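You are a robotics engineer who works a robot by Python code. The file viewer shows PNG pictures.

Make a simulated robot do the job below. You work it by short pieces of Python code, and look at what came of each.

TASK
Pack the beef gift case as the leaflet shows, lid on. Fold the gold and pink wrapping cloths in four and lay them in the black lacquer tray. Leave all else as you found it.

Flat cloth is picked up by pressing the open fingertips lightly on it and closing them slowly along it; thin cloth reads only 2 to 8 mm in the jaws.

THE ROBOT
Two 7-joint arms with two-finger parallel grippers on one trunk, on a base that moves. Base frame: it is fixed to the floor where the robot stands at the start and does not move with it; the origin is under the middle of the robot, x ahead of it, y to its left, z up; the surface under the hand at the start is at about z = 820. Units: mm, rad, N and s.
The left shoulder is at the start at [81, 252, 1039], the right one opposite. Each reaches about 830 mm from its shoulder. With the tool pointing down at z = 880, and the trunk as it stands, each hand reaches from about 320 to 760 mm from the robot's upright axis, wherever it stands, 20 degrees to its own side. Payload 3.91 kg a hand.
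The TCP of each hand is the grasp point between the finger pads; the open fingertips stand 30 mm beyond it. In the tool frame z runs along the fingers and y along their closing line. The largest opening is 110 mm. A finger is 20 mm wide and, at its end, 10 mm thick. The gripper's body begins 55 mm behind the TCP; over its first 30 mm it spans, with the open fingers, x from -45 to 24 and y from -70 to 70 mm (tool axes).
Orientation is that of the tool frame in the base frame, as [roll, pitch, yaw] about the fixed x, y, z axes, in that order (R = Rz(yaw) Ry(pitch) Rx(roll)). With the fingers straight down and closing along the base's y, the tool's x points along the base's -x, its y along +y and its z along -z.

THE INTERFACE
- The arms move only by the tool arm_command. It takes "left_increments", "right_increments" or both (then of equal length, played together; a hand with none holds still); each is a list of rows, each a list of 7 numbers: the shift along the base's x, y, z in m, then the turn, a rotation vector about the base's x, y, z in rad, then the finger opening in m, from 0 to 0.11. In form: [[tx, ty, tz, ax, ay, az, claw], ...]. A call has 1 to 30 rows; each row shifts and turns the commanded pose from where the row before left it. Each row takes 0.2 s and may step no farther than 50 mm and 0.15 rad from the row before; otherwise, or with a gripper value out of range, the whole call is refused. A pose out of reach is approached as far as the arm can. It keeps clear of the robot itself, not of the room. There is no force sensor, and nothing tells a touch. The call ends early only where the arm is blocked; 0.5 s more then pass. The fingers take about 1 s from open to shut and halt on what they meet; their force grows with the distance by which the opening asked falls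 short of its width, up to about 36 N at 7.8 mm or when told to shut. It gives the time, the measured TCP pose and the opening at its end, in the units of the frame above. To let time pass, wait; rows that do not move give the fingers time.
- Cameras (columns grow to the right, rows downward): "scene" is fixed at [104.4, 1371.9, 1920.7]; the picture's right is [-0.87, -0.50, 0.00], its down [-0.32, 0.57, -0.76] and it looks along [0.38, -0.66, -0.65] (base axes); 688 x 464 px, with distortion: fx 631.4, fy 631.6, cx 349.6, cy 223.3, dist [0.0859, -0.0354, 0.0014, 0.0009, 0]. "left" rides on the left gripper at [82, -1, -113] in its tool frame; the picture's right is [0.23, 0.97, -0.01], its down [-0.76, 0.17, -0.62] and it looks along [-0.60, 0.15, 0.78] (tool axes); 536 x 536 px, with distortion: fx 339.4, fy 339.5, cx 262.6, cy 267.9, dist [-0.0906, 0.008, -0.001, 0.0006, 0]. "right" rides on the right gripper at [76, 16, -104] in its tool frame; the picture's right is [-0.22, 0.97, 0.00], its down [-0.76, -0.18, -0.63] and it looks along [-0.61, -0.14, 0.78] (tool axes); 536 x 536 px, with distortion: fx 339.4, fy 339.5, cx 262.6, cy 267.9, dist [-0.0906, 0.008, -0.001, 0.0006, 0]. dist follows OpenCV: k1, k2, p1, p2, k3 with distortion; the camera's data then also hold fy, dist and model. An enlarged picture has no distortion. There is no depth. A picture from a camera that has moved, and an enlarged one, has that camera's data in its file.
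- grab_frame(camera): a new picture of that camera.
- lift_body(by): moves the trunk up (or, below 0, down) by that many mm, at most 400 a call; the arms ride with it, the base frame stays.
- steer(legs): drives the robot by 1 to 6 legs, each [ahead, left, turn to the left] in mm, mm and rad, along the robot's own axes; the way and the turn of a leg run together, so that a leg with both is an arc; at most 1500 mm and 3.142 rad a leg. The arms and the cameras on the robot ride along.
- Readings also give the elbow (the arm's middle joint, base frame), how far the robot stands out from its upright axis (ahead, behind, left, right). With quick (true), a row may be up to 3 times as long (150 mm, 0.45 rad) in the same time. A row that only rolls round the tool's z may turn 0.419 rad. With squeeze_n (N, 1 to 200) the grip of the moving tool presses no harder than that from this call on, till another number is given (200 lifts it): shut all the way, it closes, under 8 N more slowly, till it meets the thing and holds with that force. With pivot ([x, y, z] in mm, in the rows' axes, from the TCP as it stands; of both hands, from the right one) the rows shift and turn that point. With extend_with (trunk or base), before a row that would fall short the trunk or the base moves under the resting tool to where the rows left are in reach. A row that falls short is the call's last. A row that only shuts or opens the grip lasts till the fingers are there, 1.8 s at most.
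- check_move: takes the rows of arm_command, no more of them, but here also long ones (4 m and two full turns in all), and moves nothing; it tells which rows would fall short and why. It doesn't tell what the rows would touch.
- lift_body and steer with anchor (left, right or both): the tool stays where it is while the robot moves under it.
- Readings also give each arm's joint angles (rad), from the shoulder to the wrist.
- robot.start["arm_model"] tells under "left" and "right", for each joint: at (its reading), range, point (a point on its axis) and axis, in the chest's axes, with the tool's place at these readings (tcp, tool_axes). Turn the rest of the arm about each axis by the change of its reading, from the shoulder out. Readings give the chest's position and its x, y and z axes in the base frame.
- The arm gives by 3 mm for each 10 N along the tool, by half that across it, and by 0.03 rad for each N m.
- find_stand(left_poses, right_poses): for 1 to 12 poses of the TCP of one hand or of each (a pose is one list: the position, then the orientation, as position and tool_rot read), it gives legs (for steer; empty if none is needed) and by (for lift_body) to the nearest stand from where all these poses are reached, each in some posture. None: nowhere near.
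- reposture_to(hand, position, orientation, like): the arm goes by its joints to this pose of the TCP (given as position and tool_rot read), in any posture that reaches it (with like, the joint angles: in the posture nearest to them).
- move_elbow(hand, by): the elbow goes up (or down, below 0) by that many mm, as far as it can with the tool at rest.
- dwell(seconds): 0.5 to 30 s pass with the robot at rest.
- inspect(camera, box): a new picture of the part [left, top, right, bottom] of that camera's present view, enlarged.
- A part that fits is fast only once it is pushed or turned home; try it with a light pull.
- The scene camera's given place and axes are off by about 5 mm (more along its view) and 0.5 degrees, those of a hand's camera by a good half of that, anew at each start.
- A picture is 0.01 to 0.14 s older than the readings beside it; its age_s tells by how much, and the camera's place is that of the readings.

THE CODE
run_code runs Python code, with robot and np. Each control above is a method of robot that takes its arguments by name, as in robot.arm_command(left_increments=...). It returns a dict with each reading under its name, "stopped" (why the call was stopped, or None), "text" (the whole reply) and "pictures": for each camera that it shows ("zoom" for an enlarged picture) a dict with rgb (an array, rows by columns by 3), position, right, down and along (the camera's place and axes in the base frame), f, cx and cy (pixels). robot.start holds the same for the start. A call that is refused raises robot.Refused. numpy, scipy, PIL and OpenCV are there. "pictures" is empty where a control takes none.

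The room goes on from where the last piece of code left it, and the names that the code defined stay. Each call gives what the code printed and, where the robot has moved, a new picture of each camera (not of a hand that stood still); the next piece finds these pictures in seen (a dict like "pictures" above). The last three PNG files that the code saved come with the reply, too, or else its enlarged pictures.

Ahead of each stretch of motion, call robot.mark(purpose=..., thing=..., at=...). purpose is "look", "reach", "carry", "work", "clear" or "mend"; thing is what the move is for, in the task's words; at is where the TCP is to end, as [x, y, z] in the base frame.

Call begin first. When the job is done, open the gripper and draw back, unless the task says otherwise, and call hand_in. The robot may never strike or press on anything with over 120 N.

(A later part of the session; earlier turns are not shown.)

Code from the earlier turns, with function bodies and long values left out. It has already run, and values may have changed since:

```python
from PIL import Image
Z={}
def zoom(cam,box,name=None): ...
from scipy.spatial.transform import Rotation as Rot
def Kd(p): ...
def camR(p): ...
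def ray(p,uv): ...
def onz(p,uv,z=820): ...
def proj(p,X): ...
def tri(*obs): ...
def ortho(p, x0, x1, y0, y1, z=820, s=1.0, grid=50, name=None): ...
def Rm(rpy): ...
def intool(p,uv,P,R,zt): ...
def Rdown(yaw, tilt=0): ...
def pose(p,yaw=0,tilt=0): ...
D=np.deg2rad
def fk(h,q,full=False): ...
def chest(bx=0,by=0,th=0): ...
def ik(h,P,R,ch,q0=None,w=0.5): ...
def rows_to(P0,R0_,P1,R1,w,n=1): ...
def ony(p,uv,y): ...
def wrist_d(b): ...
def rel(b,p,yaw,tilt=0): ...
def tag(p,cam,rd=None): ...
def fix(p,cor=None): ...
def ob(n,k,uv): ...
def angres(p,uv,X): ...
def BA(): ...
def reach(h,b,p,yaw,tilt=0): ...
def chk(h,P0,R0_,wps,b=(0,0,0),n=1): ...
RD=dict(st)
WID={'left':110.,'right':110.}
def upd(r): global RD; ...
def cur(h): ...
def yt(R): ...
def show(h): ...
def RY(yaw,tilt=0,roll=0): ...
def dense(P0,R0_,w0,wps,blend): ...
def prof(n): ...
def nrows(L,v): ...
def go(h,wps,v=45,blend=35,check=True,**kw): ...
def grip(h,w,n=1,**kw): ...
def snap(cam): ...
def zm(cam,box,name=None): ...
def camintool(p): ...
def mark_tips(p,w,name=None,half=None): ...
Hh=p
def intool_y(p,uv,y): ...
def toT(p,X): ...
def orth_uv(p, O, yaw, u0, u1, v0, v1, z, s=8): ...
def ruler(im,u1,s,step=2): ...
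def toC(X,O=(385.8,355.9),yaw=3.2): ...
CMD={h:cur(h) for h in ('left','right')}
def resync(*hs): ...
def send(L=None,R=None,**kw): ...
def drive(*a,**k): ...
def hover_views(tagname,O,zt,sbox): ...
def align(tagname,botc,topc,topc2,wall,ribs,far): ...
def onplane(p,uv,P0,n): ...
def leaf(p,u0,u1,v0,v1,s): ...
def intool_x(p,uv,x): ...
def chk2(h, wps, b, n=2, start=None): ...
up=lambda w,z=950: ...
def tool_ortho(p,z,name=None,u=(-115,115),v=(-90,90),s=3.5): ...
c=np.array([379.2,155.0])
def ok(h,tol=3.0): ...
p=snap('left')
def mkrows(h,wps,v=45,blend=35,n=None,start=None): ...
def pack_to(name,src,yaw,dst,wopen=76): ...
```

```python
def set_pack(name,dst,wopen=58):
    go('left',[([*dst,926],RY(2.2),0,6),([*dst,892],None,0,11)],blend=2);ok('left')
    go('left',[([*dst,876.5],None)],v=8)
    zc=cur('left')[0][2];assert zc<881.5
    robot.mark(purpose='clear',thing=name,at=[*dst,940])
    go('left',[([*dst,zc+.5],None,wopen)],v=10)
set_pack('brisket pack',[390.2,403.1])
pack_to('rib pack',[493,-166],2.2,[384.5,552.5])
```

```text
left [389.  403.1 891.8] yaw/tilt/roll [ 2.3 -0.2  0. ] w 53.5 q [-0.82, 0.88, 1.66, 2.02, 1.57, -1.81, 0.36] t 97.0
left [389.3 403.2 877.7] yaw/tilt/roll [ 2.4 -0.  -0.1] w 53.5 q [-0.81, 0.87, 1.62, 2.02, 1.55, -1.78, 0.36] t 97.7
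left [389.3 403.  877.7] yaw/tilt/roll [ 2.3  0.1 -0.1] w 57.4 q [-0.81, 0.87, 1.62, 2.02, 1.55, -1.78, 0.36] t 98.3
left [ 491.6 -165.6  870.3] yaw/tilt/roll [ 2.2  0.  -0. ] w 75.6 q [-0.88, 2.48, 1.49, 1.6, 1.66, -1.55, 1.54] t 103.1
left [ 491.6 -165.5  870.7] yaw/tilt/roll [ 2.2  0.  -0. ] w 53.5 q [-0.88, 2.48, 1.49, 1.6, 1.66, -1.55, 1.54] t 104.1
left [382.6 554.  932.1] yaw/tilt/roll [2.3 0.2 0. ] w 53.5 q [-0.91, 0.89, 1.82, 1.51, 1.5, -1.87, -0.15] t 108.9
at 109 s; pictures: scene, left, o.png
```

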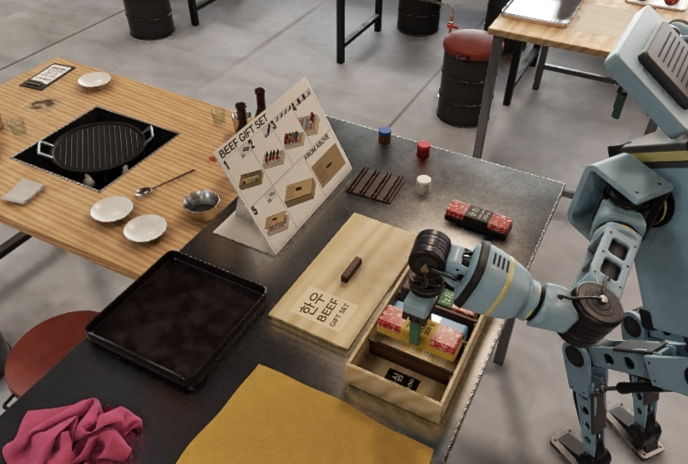

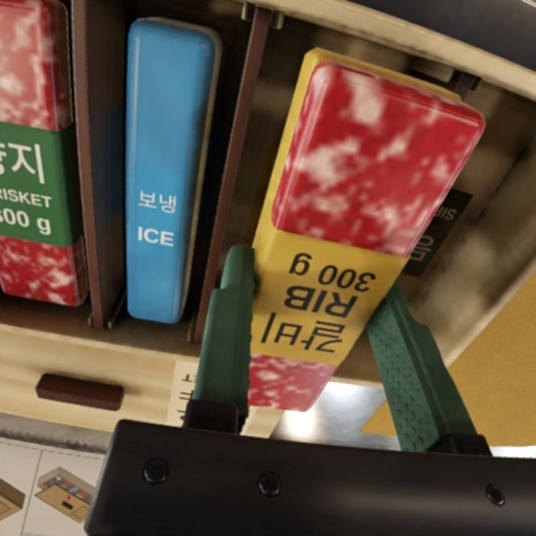

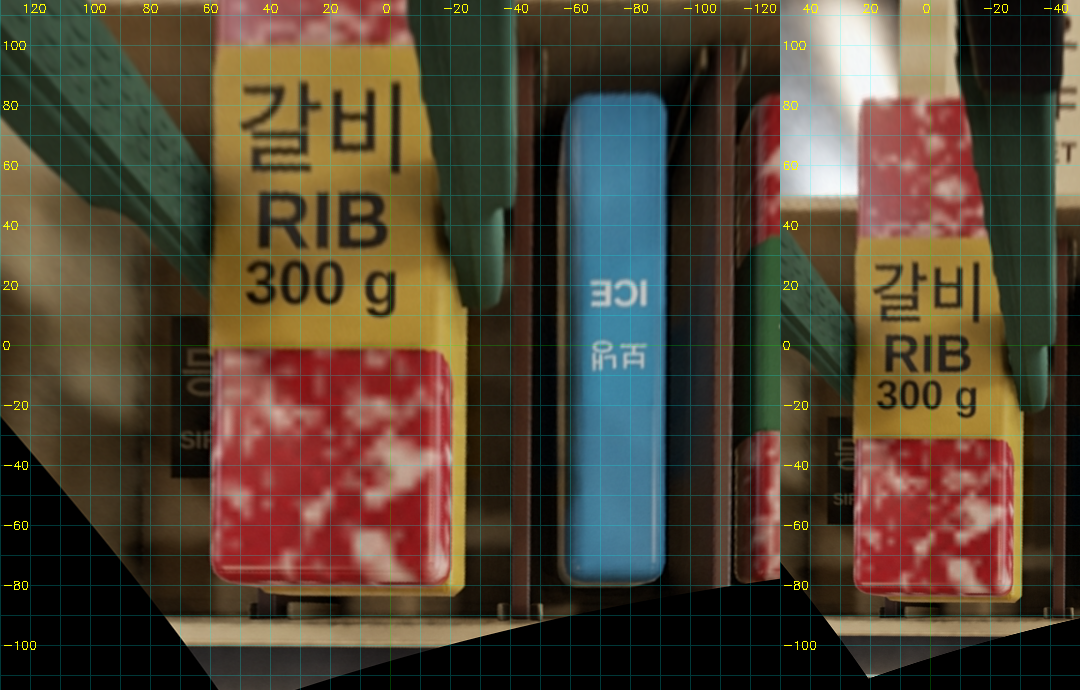

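```python
set_pack('rib pack',[387.4,552.5])
pack_to('sirloin pack',[418,81.3],0.4,[384,637])
```

```text
left [386.1 553.6 891.3] yaw/tilt/roll [2.3 0.2 0. ] w 53.5 q [-0.86, 0.88, 1.7, 1.53, 1.48, -1.78, -0.14] t 110.3
left [385.5 553.4 877.3] yaw/tilt/roll [ 2.4  0.5 -0.1] w 53.5 q [-0.84, 0.87, 1.65, 1.54, 1.47, -1.75, -0.14] t 111.2
left [385.9 553.  877.2] yaw/tilt/roll [ 2.4 -0.2  0. ] w 57.4 q [-0.84, 0.87, 1.65, 1.53, 1.47, -1.76, -0.14] t 111.7
left [416.4  81.8 870.7] yaw/tilt/roll [ 0.3 -0.2 -0.2] w 75.6 q [-0.94, 1.67, 1.59, 2.3, 1.62, -1.61, 1.4] t 116.1
left [416.5  81.7 870.9] yaw/tilt/roll [ 0.3 -0.2 -0.2] w 53.5 q [-0.94, 1.67, 1.59, 2.3, 1.62, -1.61, 1.4] t 117.2
left [382.  638.1 932.4] yaw/tilt/roll [ 2.4 -0.  -0.1] w 53.5 q [-0.93, 1.01, 1.86, 1.09, 1.39, -1.85, -0.46] t 121.2
at 121 s; pictures: scene, left, o.png
```

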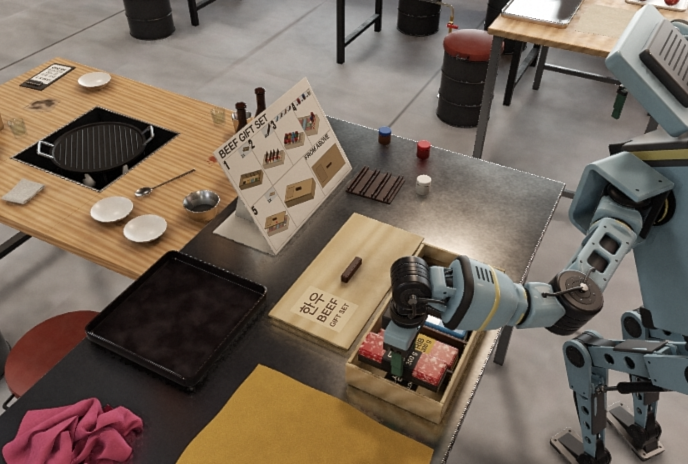

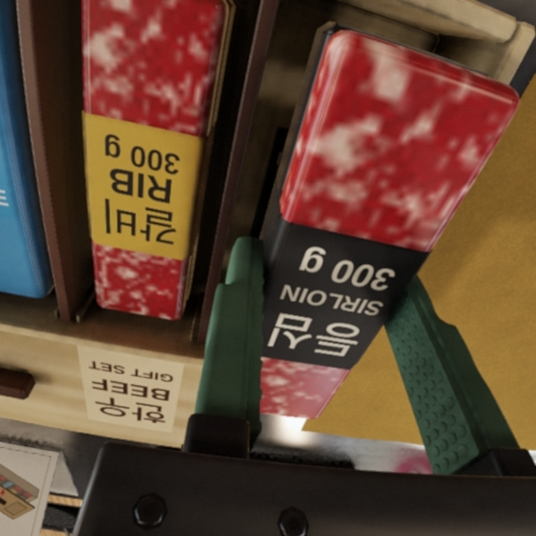

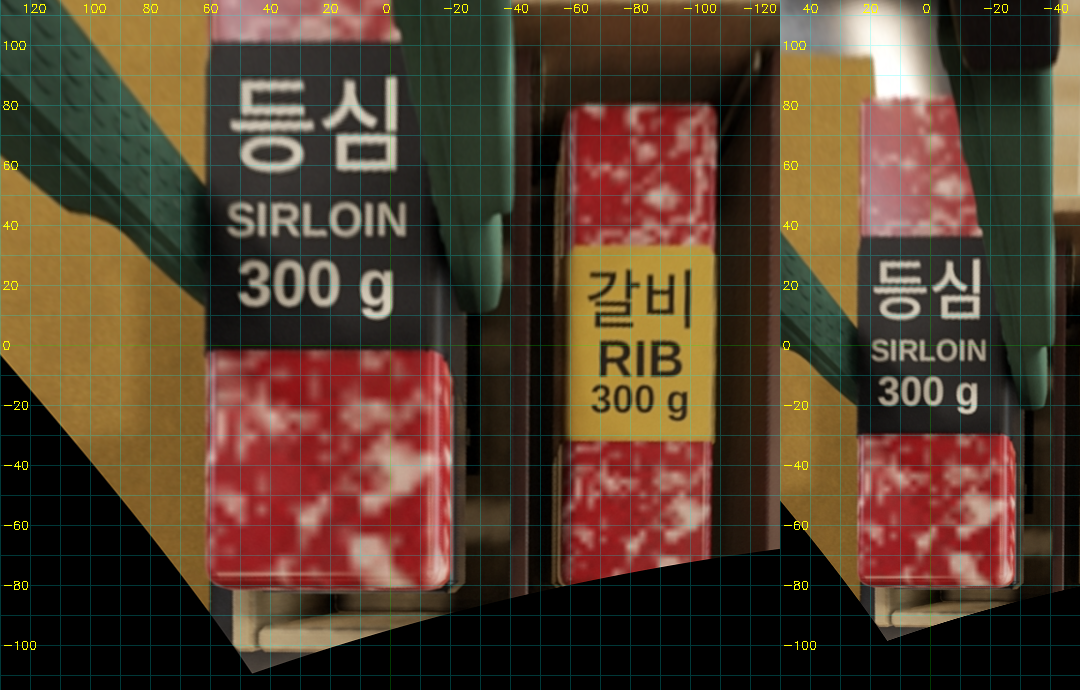

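```python
dst=[384.5,635.6]
go('left',[([*dst,926],RY(2.1),0,6),([*dst,892],None,0,11)],blend=2);ok('left')
go('left',[([*dst,878],None)],v=8)
robot.mark(purpose='clear',thing='sirloin pack',at=[*dst,940])
go('left',[([*dst,880.5],None,58)],v=10)
z=zm('scene',[365,115,450,205],'jars')
```

```text
left [382.9 636.8 891.4] yaw/tilt/roll [ 2.4 -0.  -0.2] w 53.5 q [-0.85, 0.98, 1.72, 1.12, 1.39, -1.78, -0.45] t 122.7
left [382.7 636.3 882.6] yaw/tilt/roll [2.5 0.4 0.6] w 53.5 q [-0.83, 0.97, 1.69, 1.14, 1.38, -1.75, -0.44] t 123.3
left [382.7 636.4 882.6] yaw/tilt/roll [2.1 0.4 0.6] w 57.4 q [-0.83, 0.97, 1.69, 1.14, 1.38, -1.75, -0.44] t 124.0
at 124 s; pictures: scene, left, 389_zoom.png
```

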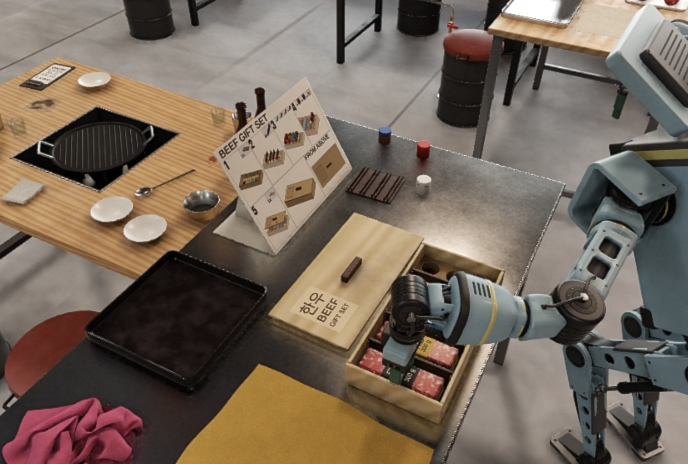

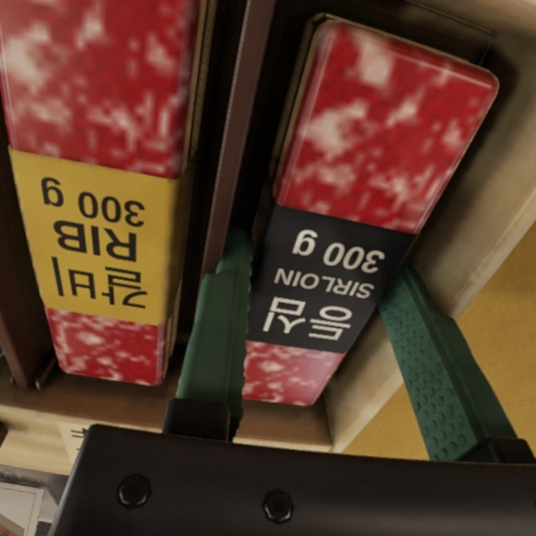

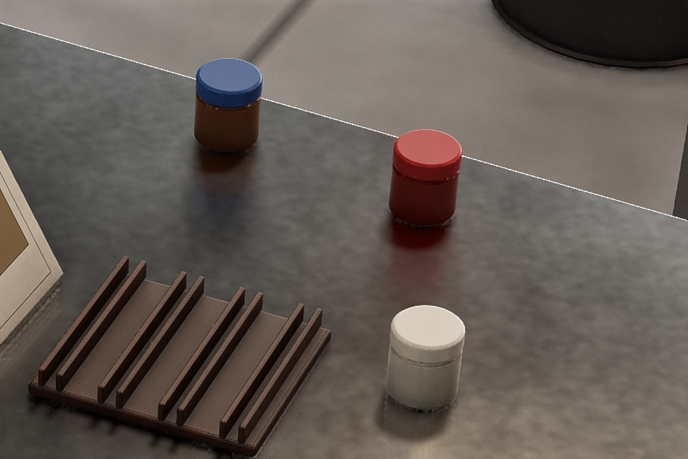

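```python
s=fix(Z['jars'])
for n,top,l,r_,bot in (('blue',(229,75),(195,77),(263,77),(226,152)),('red',(427,148),(392,150),(462,150),(422,226)),('white',(428,328),(390,330),(466,330),(423,410))):
    B=onz(s,bot,818.5);o,v=ray(s,bot);d=v[:2]/np.linalg.norm(v[:2]);C=B[:2]+d*17
    zs=np.arange(840,890,.5);e=[np.linalg.norm(onz(s,top,z)[:2]-C) for z in zs];zt=zs[np.argmin(e)]
    print(n,C,zt,onz(s,top,866),np.linalg.norm(onz(s,l,866)-onz(s,r_,866)))
f=fix(Hh)
print('holes',[onz(f,u,844) for u in ((227,81),(207,188),(196,267))],np.linalg.norm(onz(f,(186,78),844)-onz(f,(268,84),844)))
J=[([668,-125,872],-40),([800,-130,872],-30),([603,25,872],-20)];H=[([455,320,882],2),([393,317,882],2),([331,314,882],2)]
for b in [(0,-30,-45),(0,0,-45),(0,0,-50),(20,-20,-42),(0,-20,-52),(20,0,-55)]:
    ch=chest(b[0],b[1],D(b[2]));sh=ch[0]+ch[1]@np.array([20,252,0])
    print(b,sh,[int(np.linalg.norm(np.array(p)+[0,0,190]-sh)) for p,_ in J+H])
    path=[([500,300,950],-20)]
    for j,h in zip(J,H): path+=[up(j,930),j,up(j),up(h),h,up(h)]
    print('  ',chk2('left',path,b,1))
```

```text
blue [ 815.5 -146.5] 863.0 [ 814.6 -141.7  866. ] 41.320429206719105
red [ 678.  -137.4] 862.5 [ 678.2 -131.6  866. ] 41.39046616095
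white [603.3  24. ] 862.5 [603.9  29.6 866. ] 41.75567248171787
holes [array([328.1, 307.1, 844. ]), array([389.9, 309. , 844. ]), array([452.8, 312.9, 844. ])] 42.16386601977762
(0, -30, -45) [ 235.4   91.  1038.6] [484, 606, 374, 319, 277, 244]
   left hand would fall short: row 17, 18, 19 (row 17: joint 4 at its end (1 is at the shoulder); short by 149.0 mm and 0.157 rad; another posture of the arm reaches the last pose; with extend_with the robot looks for a place from which the rows are in reach)
(0, 0, -45) [ 235.4  121.  1038.6] [498, 618, 380, 298, 253, 217]
   left hand would fall short: row 17, 18, 19 (row 17: joint 4 at its end (1 is at the shoulder); short by 187.0 mm and 0.175 rad; the last pose is in reach with the trunk moved by -50.0 mm; with extend_with the robot looks for a place from which the rows are in reach)
(0, 0, -50) [ 245.   100.  1038.6] [479, 601, 366, 305, 264, 232]
   left hand would fall short: row 17, 18, 19 (row 17: joint 4 at its end (1 is at the shoulder); short by 193.0 mm and 0.175 rad; another posture of the arm reaches the last pose; with extend_with the robot looks for a place from which the rows are in reach)
(20, -20, -42) [ 248.7  113.2 1038.6] [482, 602, 365, 294, 251, 219]
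   left hand would fall short: row 17, 18, 19 (row 17: joint 4 at its end (1 is at the shoulder); short by 210.0 mm and 0.209 rad; the last pose is in reach with the trunk moved by -50.0 mm; with extend_with the robot looks for a place from which the rows are in reach)
(0, -20, -52) [ 248.4   71.4 1038.6] [463, 587, 358, 324, 286, 258]
   left hand would fall short: row 17 (row 17: joint 4 at its end (1 is at the shoulder); short by 149.0 mm and 0.157 rad; another posture of the arm reaches the last pose; with extend_with the robot looks for a place from which the rows are in reach)
(20, 0, -55) [ 272.8   78.3 1038.6] [445, 567, 335, 304, 269, 245]
   left hand would fall short: row 17, 18, 19 (row 17: joint 4 at its end (1 is at the shoulder); short by 236.0 mm and 0.227 rad; another posture of the arm reaches the last pose; with extend_with the robot looks for a place from which the rows are in reach)
at 124 s; pictures: scene
```

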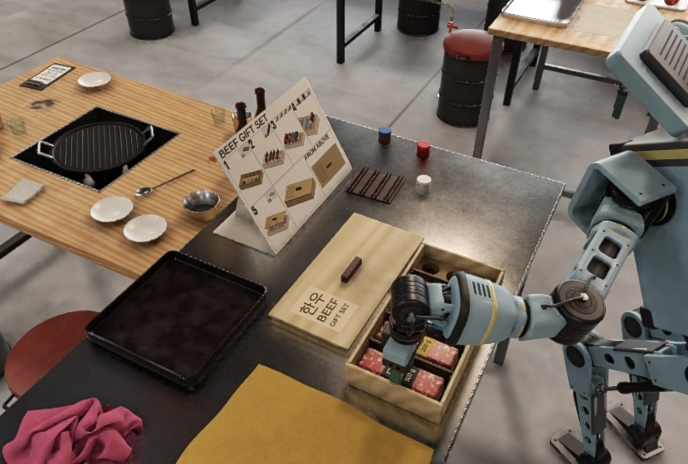

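```python
print('table leg',onz(fix(Z['legs']),(240,257),0),onz(fix(Z['legs']),(262,260),0))
J=[([678,-137,874],-30),([815,-146,874],-25),([603,24,874],-15)];H=[([455,318,882],2),([393,316,882],2),([331,314,882],2)]
for b in [(0,-30,-45),(0,-40,-48),(0,-60,-45),(-10,-40,-52),(10,-60,-42)]:
    ch=chest(b[0],b[1],D(b[2]));sh=ch[0]+ch[1]@np.array([20,252,0])
    print(b,sh,[int(np.linalg.norm(np.array(p)+[0,0,190]-sh)) for p,_ in J+H])
    via=([500,270,950],-5);path=[([520,300,950],-20)]
    for j,h in zip(J,H): path+=[up(j,930),j,up(j,940),via,up(h,940),h,up(h,940),via]
    path=path[:-1]+[([612,410,930],-89),([612,410,865],-89),([612,410,940],-89),([386,480,945],-88),([386,480,915],-88)]
    print('  ',chk2('left',path,b,1))
```

```text
table leg [ 319.2 -161.5    0. ] [ 282.8 -175.3    0. ]
(0, -30, -45) [ 235.4   91.  1038.6] [498, 626, 374, 317, 276, 244]
Traceback (most recent call last):
  File "code72", line 10, in <module>
    print('  ',chk2('left',path,b,1))
               ~~~~^^^^^^^^^^^^^^^^^
  File "code58", line 14, in chk2
    return robot.check_move(**{h+'_increments':rows})['text']
           ~~~~~~~~~~~~~~~~^^^^^^^^^^^^^^^^^^^^^^^^^^
Refused: row 25 goes too far
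at 124 s; pictures: scene
```

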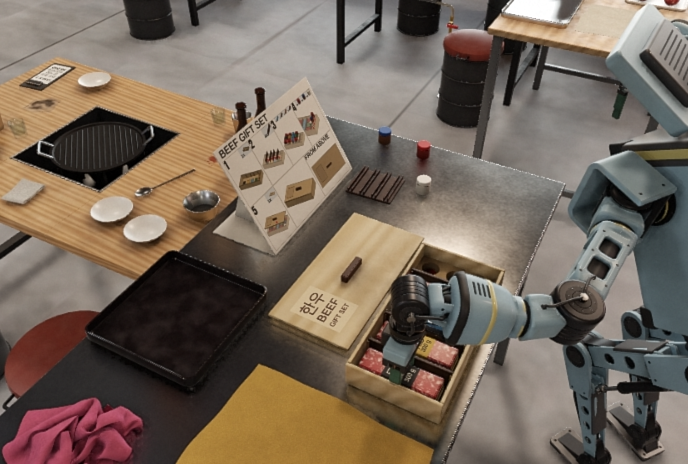

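```python
for b in [(0,-30,-45),(0,-40,-48),(0,-60,-45),(-10,-40,-52),(10,-60,-42),(-10,-70,-48)]:
    ch=chest(b[0],b[1],D(b[2]));sh=ch[0]+ch[1]@np.array([20,252,0])
    print(b,sh,[int(np.linalg.norm(np.array(p)+[0,0,190]-sh)) for p,_ in J+H])
    via=([500,270,950],-5);path=[([520,300,950],-20)]
    for j,h in list(zip(J,H))[1:]: path+=[up(j,930),j,up(j,940),via,up(h,940),h,up(h,940),via]
    path=path[:-1]+[([612,410,930],-89),([612,410,865],-89),([612,410,940],-89),([386,480,945],-88),([386,480,915],-88)]
    print('  ',chk2('left',path,b,1))
```

```text
(0, -30, -45) [ 235.4   91.  1038.6] [498, 626, 374, 317, 276, 244]
   left hand would fall short: row 15 (row 15: joint 4 at its end (1 is at the shoulder); short by 20.0 mm and 0.0 rad; another posture of the arm reaches the last pose; with extend_with the robot looks for a place from which the rows are in reach)
(0, -40, -48) [ 241.4   68.5 1038.6] [483, 612, 365, 330, 292, 263]
   every row is in reach
(0, -60, -45) [ 235.4   61.  1038.6] [485, 616, 370, 339, 301, 272]
   every row is in reach
(-10, -40, -52) [ 238.4   51.4 1038.6] [478, 610, 366, 345, 308, 280]
   every row is in reach
(10, -60, -42) [ 238.7   73.2 1038.6] [487, 617, 368, 328, 289, 260]
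   every row is in reach
(-10, -70, -48) [ 231.4   38.5 1038.6] [480, 612, 372, 359, 322, 294]
   every row is in reach
at 124 s; pictures: scene
```

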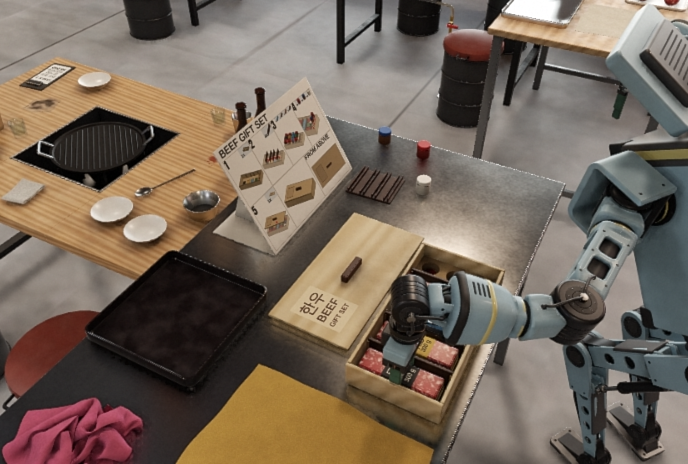

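```python
def pre(b,P,yaw):
    b0=RD['robot x, y, heading'];d=b0[2]-D(b[2]);Rz=Rot.from_euler('z',d).as_matrix()
    return Rz@(np.array(P,float)-[b[0],b[1],0])+[b0[0],b0[1],0],yaw+np.rad2deg(d)
bC=(-5,-60,-46);P1,y1=pre(bC,[678,-139,925],-30);print(P1,y1)
robot.mark(purpose='reach',thing='red jar',at=[678,-139,877])
P=CMD['left'][0]
go('left',[([P[0],P[1],915],None,58,14),([P[0],P[1],950],None,58),(P1+[0,0,10],RY(y1),70)],blend=25)
drive(*bC);show('left')
p=snap('left');Image.fromarray(tool_ortho(p,863,u=(-90,160),v=(-120,120),s=3)).save('o.png')
z=zm('scene',[340,235,520,425],'cs2');Image.fromarray(z['rgb']).save('o2.png')
```

```text
[587.8  54.8 925. ] -16.314819645378428
left [585.7  54.8 934.8] yaw/tilt/roll [-16.1  -0.2  -0. ] w 69.7 q [-0.76, 2.0, 1.51, 1.58, 1.67, -1.72, 0.72] t 128.4
t: 130.0
left_position: [675.7, -136.3, 934.6]
left_tool_rot: [3.142, -0.004, 2.625]
left_width: 69.7
left_joint angles: [-0.763, 1.997, 1.513, 1.576, 1.667, -1.719, 0.723]
left_elbow: [549.0, 141.0, 1077.0]
right_position: [176.6, -452.7, 1028.2]
right_tool_rot: [3.136, -0.005, 2.335]
right_width: 110.0
right_joint angles: [2.232, 0.576, -1.082, 2.021, -1.251, 2.005, -1.604]
right_elbow: [-47.0, -614.9, 1079.1]
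trunk travel left (down, up): [-304.0, 211.0]
robot x, y, heading: [-3.6, -63.1, -0.809]
stands out: [580.0, 320.0, 610.0, 480.0]
chest position: [35.2, -108.1, 1053.1]
chest axes: [[0.5789, -0.6008, -0.5512], [0.7201, 0.6939, -0.0001], [0.3826, -0.3969, 0.8343]]
left [ 675.7 -136.3  934.6] yaw/tilt/roll [-29.6  -0.2  -0. ] w 69.7 q [-0.76, 2.0, 1.51, 1.58, 1.67, -1.72, 0.72] t 130.0
at 130 s; pictures: scene, right, left, o.png, o2.png
```

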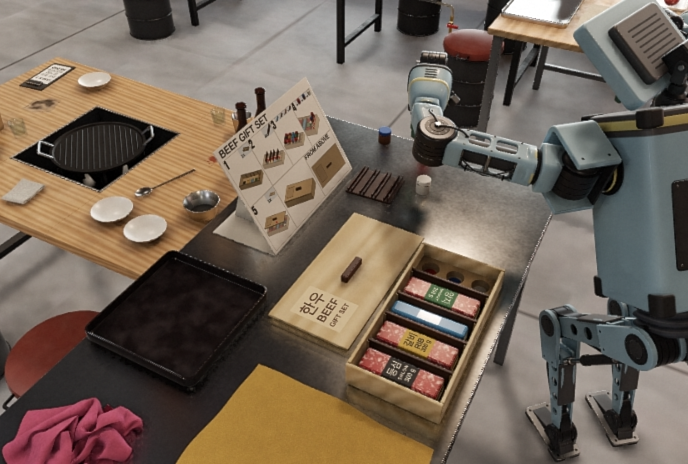

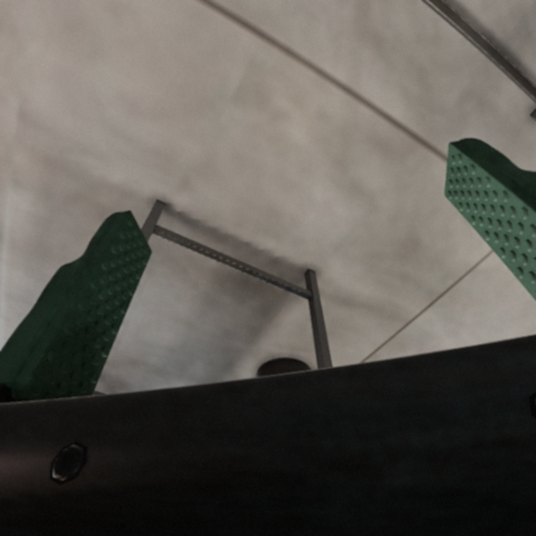

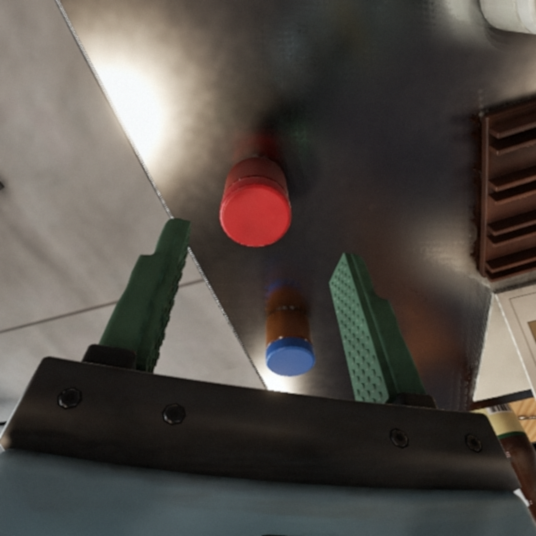

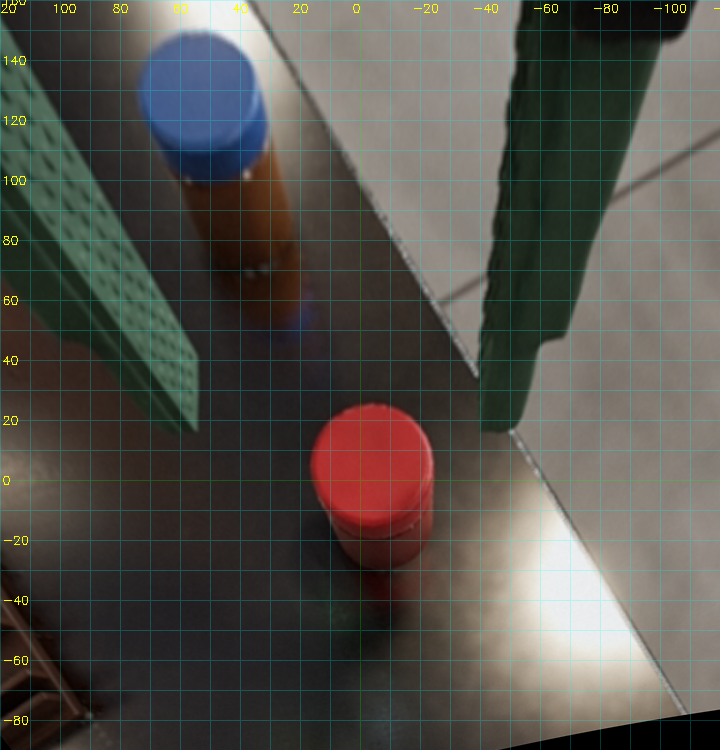

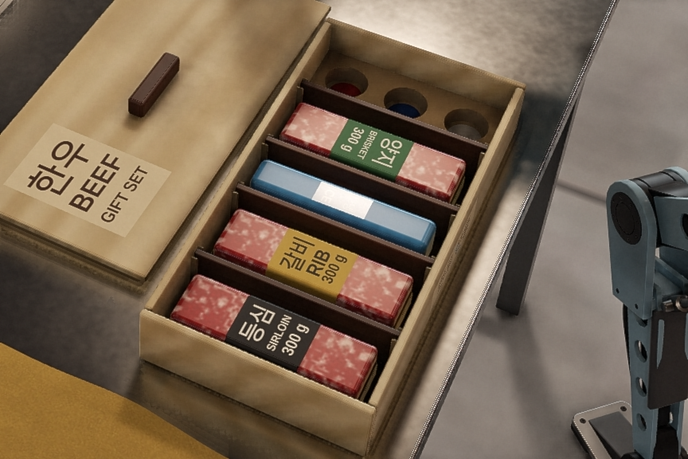

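```python
def uv2w(p,u,v):
    y=D(yt(p['R'])[0]);return p['P'][:2]+u*np.array([np.cos(y),np.sin(y)])+v*np.array([-np.sin(y),np.cos(y)])
red=uv2w(p,5,-4);blue=uv2w(p,129.5,53.3);print(red,blue)
go('left',[([*red,905],RY(-29.6),66,20),([*red,877],None,66,14)],blend=5);ok('left')
grip('left',0);assert 35<RD['left_width']<44
robot.mark(purpose='carry',thing='red jar',at=[455,318,885])
go('left',[([*red,950],None,0),([520,240,955],RY(-3)),([455,318,955],RY(2.3)),([455,318,940],None,0,15)],blend=30)
def jar_view():
    p=snap('left');zt=p['P'][2]-14
    Image.fromarray(np.hstack([tool_ortho(p,844,u=(-160,60),v=(-60,60),s=4),tool_ortho(p,zt,u=(-160,60),v=(-60,60),s=4)])).save('o.png');return p
p=jar_view()
```

```text
[ 678.1 -142.2] [ 814.6 -153.9]
left [ 678.2 -142.   877. ] yaw/tilt/roll [-29.5  -0.2  -0.1] w 65.5 q [-0.8, 2.0, 1.4, 1.58, 1.65, -1.56, 0.72] t 131.2
left [ 678.3 -142.   876.8] yaw/tilt/roll [-29.5  -0.2  -0.1] w 38.4 q [-0.8, 2.0, 1.4, 1.58, 1.65, -1.56, 0.72] t 131.7
left [454.7 318.3 939.7] yaw/tilt/roll [ 2.  -0.  -0.1] w 38.1 q [-0.95, 0.49, 1.87, 2.15, 1.72, -1.85, 0.36] t 135.4
at 135 s; pictures: scene, left, o.png
```

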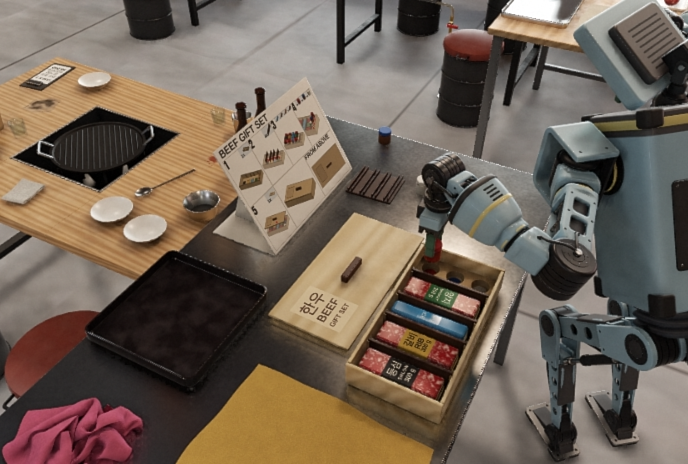

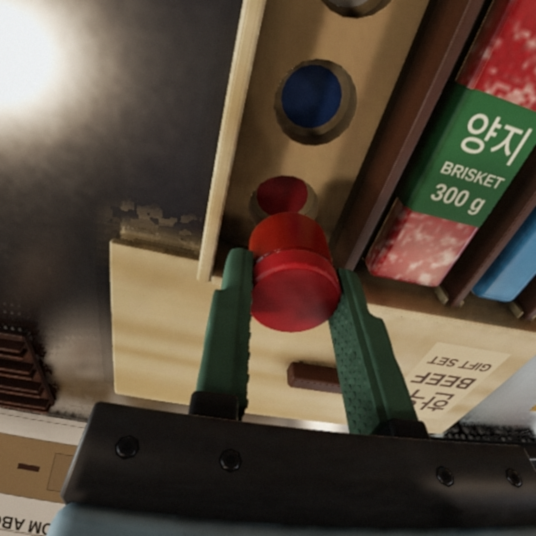

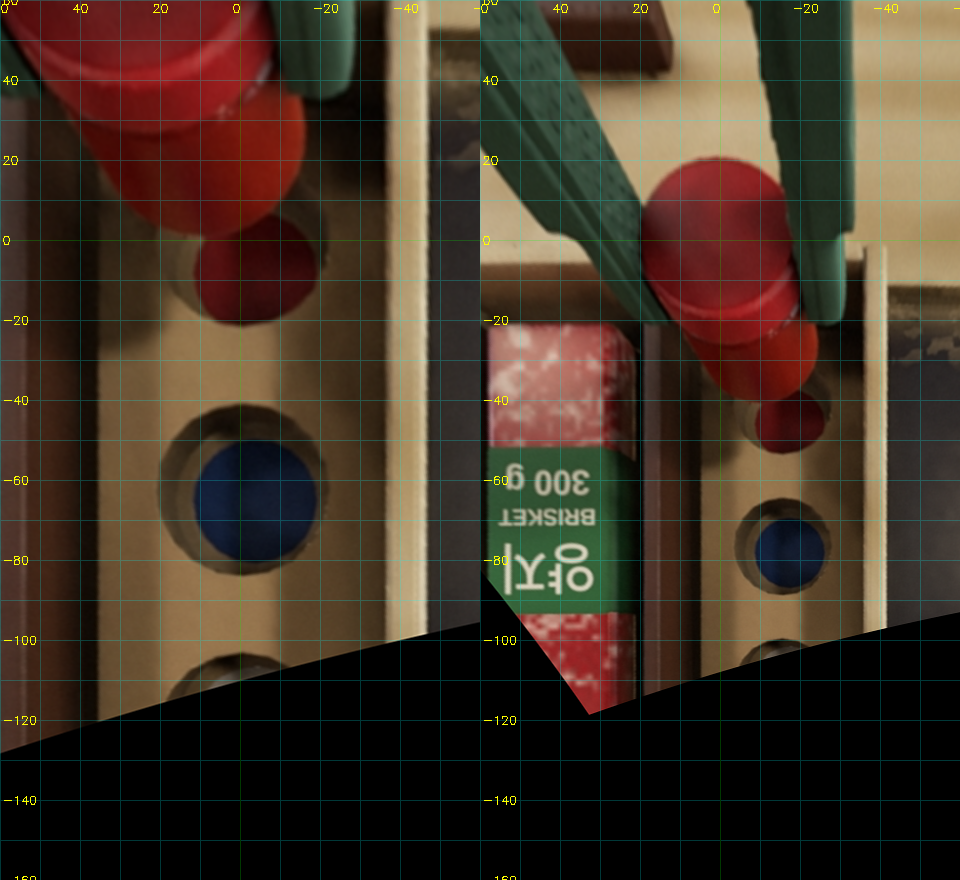

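```python
dst=[454.0,317.6]
go('left',[([*dst,912],RY(2.2),0,12),([*dst,893],None,0,6)],blend=2);ok('left',2.5)
go('left',[([*dst,882.5],None)],v=6)
zm('scene',[405,235,490,292]);
```

```text
left [454.4 318.  892.9] yaw/tilt/roll [ 2.1  0.1 -0.1] w 38.1 q [-0.89, 0.47, 1.72, 2.18, 1.61, -1.77, 0.34] t 136.8
left [454.4 318.  882.9] yaw/tilt/roll [ 2.1  0.1 -0.1] w 38.1 q [-0.88, 0.46, 1.68, 2.19, 1.59, -1.75, 0.34] t 137.6
at 138 s; pictures: scene, left, 424_zoom.png
```

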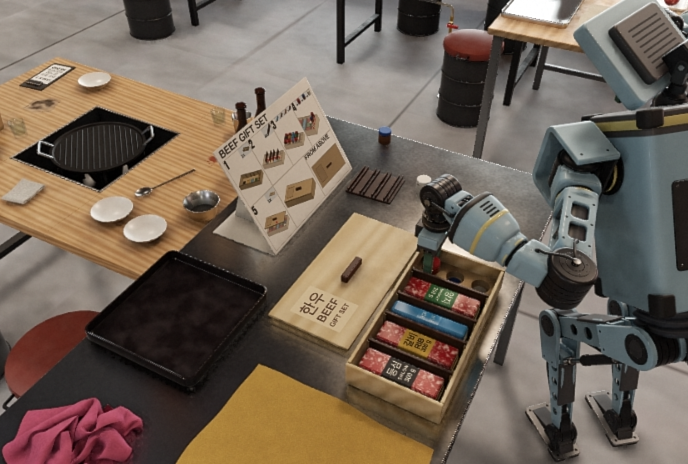

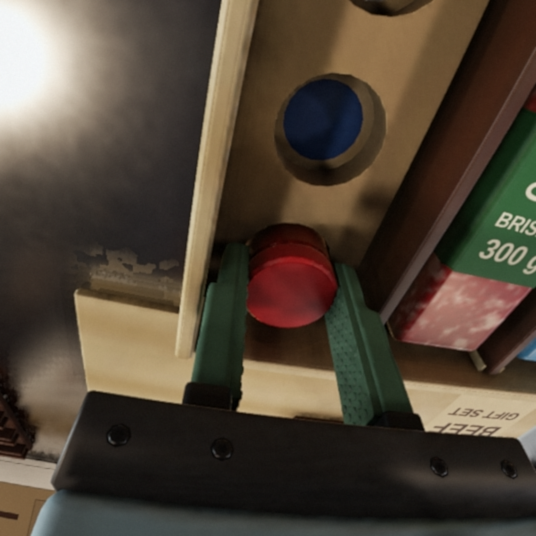

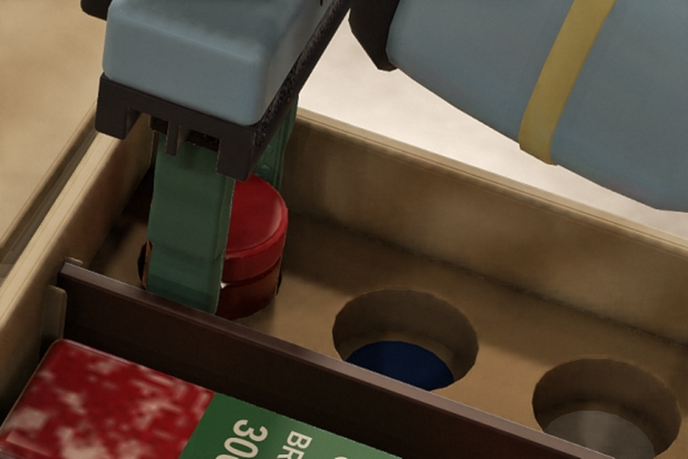

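```python
go('left',[([*dst,879.5],None)],v=4)
zc=cur('left')[0][2]
robot.mark(purpose='clear',thing='red jar',at=[*dst,930])
go('left',[([*dst,zc+1],None,45)],v=10)
robot.mark(purpose='reach',thing='blue jar',at=[*blue,877])
go('left',[([*dst,910],None,45,16),([*dst,945],None,45),([540,220,945],RY(-3),55),([*blue,935],RY(-25),66),([*blue,908],None,66,20)],blend=25)
p=snap('left');Image.fromarray(tool_ortho(p,863,u=(-60,60),v=(-60,60),s=5)).save('o.png')
```

```text
left [454.3 318.  882.9] yaw/tilt/roll [ 2.1  0.2 -0.1] w 38.1 q [-0.88, 0.46, 1.68, 2.18, 1.58, -1.75, 0.34] t 137.9
left [454.3 318.2 883.6] yaw/tilt/roll [ 2.1  0.1 -0.2] w 45.1 q [-0.88, 0.46, 1.69, 2.18, 1.59, -1.75, 0.34] t 138.8
left [ 814.7 -154.   908.9] yaw/tilt/roll [-25.1  -0.2  -0.2] w 66.1 q [-0.87, 2.37, 1.51, 0.65, 1.61, -1.65, 0.24] t 143.0
at 143 s; pictures: scene, left, o.png
```

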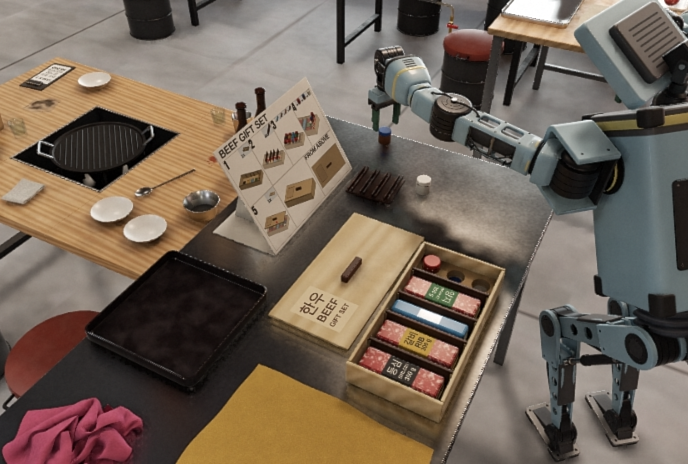

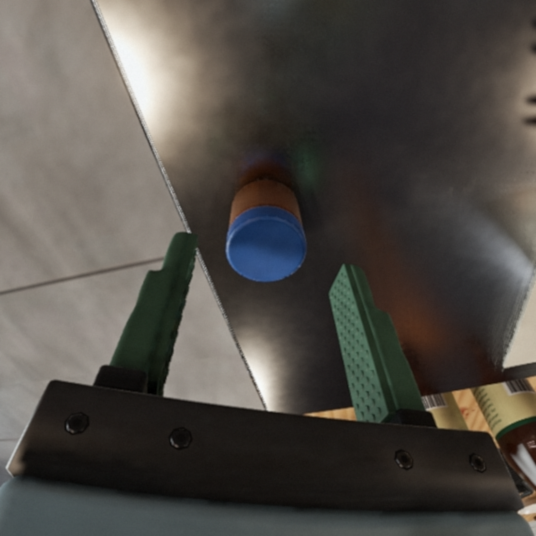

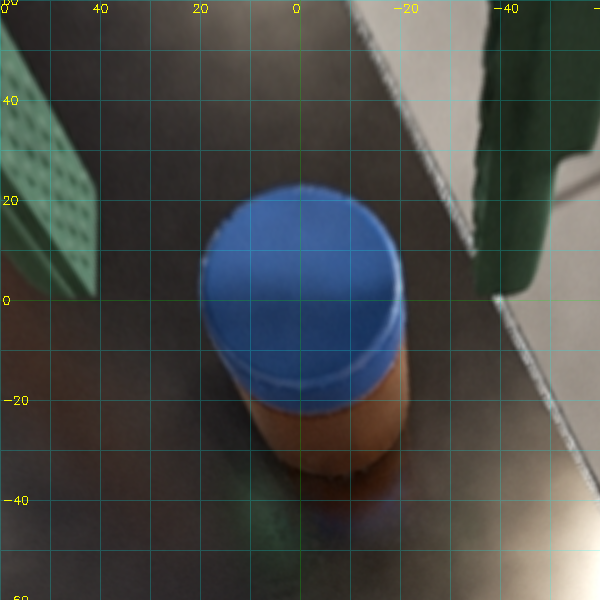

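```python
blue=uv2w(p,2.6,-0.3)
go('left',[([*blue,877],None,66,14)]);ok('left')
grip('left',0);assert 35<RD['left_width']<44
robot.mark(purpose='carry',thing='blue jar',at=[392,316,883])
go('left',[([*blue,930],None,0),([520,230,955],RY(-3)),([391.7,315.3,955],RY(2.2)),([391.7,315.3,940],None,0,15)],blend=30)
p=jar_view()
```

```text
left [ 817.3 -155.5  877.7] yaw/tilt/roll [-25.   -0.1  -0.2] w 66.1 q [-0.92, 2.37, 1.52, 0.64, 1.61, -1.61, 0.24] t 144.1
left [ 817.2 -155.6  877.6] yaw/tilt/roll [-25.1   0.1   0.1] w 39.2 q [-0.92, 2.37, 1.52, 0.65, 1.61, -1.6, 0.25] t 144.8
left [392.5 315.5 939.9] yaw/tilt/roll [ 2.2  0.2 -0.2] w 39.2 q [-0.96, 0.29, 1.91, 2.28, 1.78, -1.84, 0.3] t 149.0
at 149 s; pictures: scene, left, o.png
```

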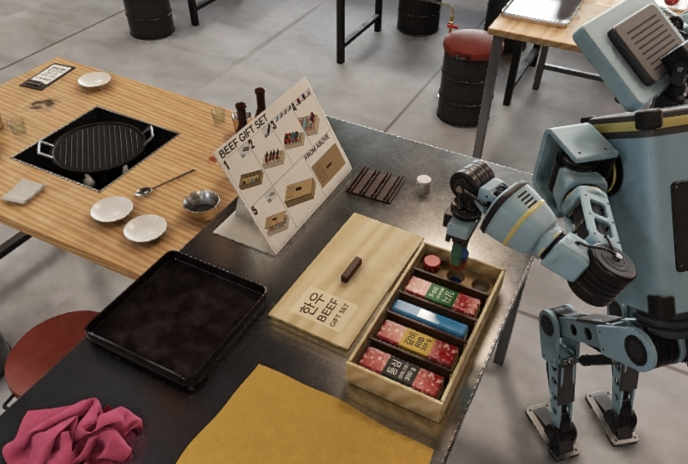

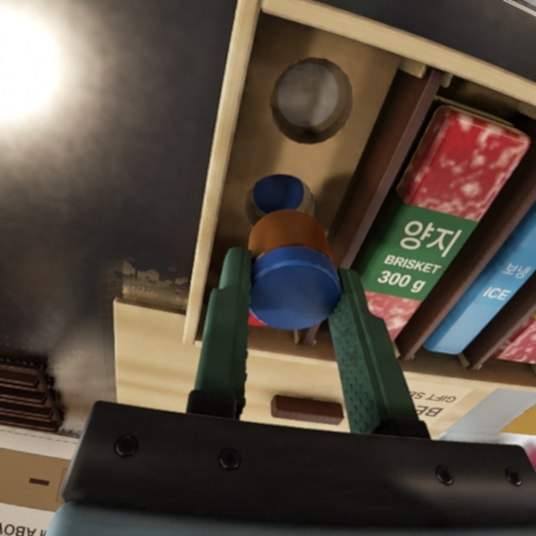

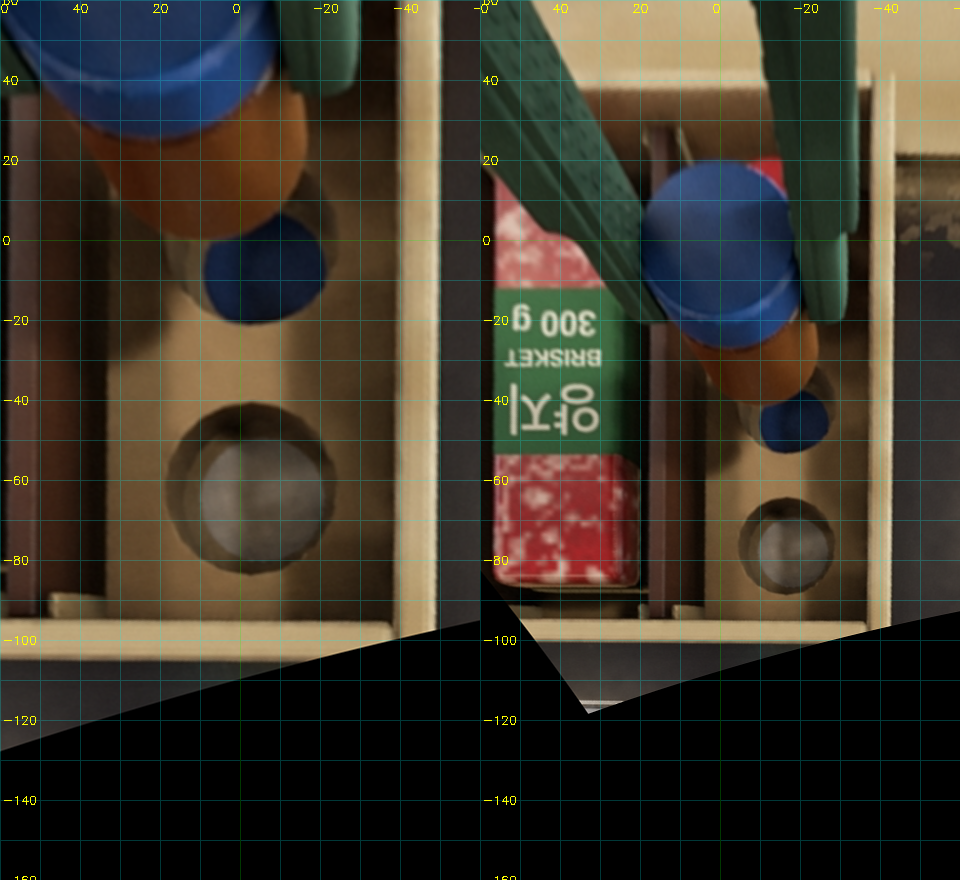

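```python
def set_jar(name,dst):
    go('left',[([*dst,928],RY(2.2),0,8),([*dst,912],None,0,12),([*dst,893],None,0,6)],blend=2);ok('left',2.5)
    go('left',[([*dst,880.5],None)],v=6)
    zc=cur('left')[0][2];assert zc<887
    robot.mark(purpose='clear',thing=name,at=[*dst,930])
    go('left',[([*dst,zc+1],None,45)],v=10)
dst=[392.5,312.6];set_jar('blue jar',dst)
white=np.array([604,20.])
robot.mark(purpose='reach',thing='white jar',at=[*white,877])
go('left',[([*dst,910],None,45,16),([*dst,945],None,45),([500,240,945],RY(-3),55),([*white,940],RY(-12),66),([*white,908],None,66,20)],blend=25)
p=snap('left');Image.fromarray(tool_ortho(p,863,u=(-60,60),v=(-60,60),s=5)).save('o.png')
```

```text
left [393.3 312.8 893.6] yaw/tilt/roll [ 2.3  0.3 -0.2] w 39.2 q [-0.9, 0.26, 1.76, 2.33, 1.66, -1.78, 0.29] t 150.7
left [393.4 312.9 883.2] yaw/tilt/roll [ 2.3  0.3 -0. ] w 39.2 q [-0.89, 0.26, 1.72, 2.33, 1.62, -1.76, 0.29] t 151.7
left [393.4 312.8 884.2] yaw/tilt/roll [ 2.3  0.3 -0. ] w 45.1 q [-0.89, 0.26, 1.73, 2.33, 1.63, -1.76, 0.29] t 152.4
left [604.1  20.1 908.5] yaw/tilt/roll [-11.9  -0.1  -0. ] w 65.2 q [-0.88, 1.47, 1.66, 2.06, 1.66, -1.75, 0.99] t 155.7
at 156 s; pictures: scene, left, o.png
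```

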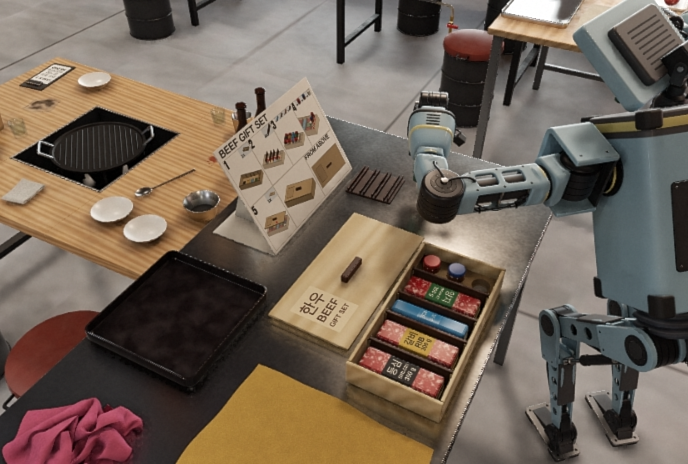

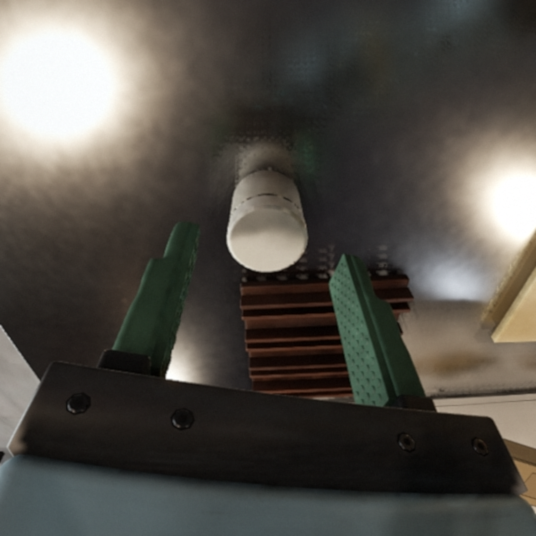

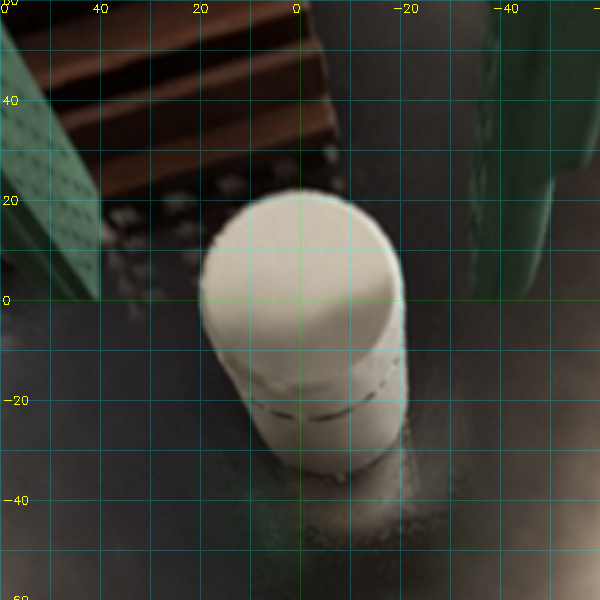

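```python
white=uv2w(p,1.6,-0.2)
go('left',[([*white,877],None,66,14)]);ok('left')
grip('left',0);assert 35<RD['left_width']<44
robot.mark(purpose='carry',thing='white jar',at=[331,310,883])
go('left',[([*white,950],None,0),([490,290,955],RY(0)),([330.3,309.0,950],RY(2.2),0,35),([330.3,309.0,940],None,0,15)],blend=40)
p=jar_view()
```

```text
left [606.   20.  876.8] yaw/tilt/roll [-11.9  -0.2  -0.1] w 65.2 q [-0.91, 1.46, 1.59, 2.06, 1.61, -1.66, 0.98] t 156.7
left [606.1  19.9 877.1] yaw/tilt/roll [-11.9  -0.1  -0.1] w 39.2 q [-0.91, 1.46, 1.59, 2.06, 1.61, -1.66, 0.98] t 157.9
left [330.6 308.7 940.1] yaw/tilt/roll [ 1.9 -0.  -0.2] w 39.2 q [-0.92, 0.08, 1.96, 2.4, 1.83, -1.88, 0.21] t 161.4
at 161 s; pictures: scene, left, o.png
```

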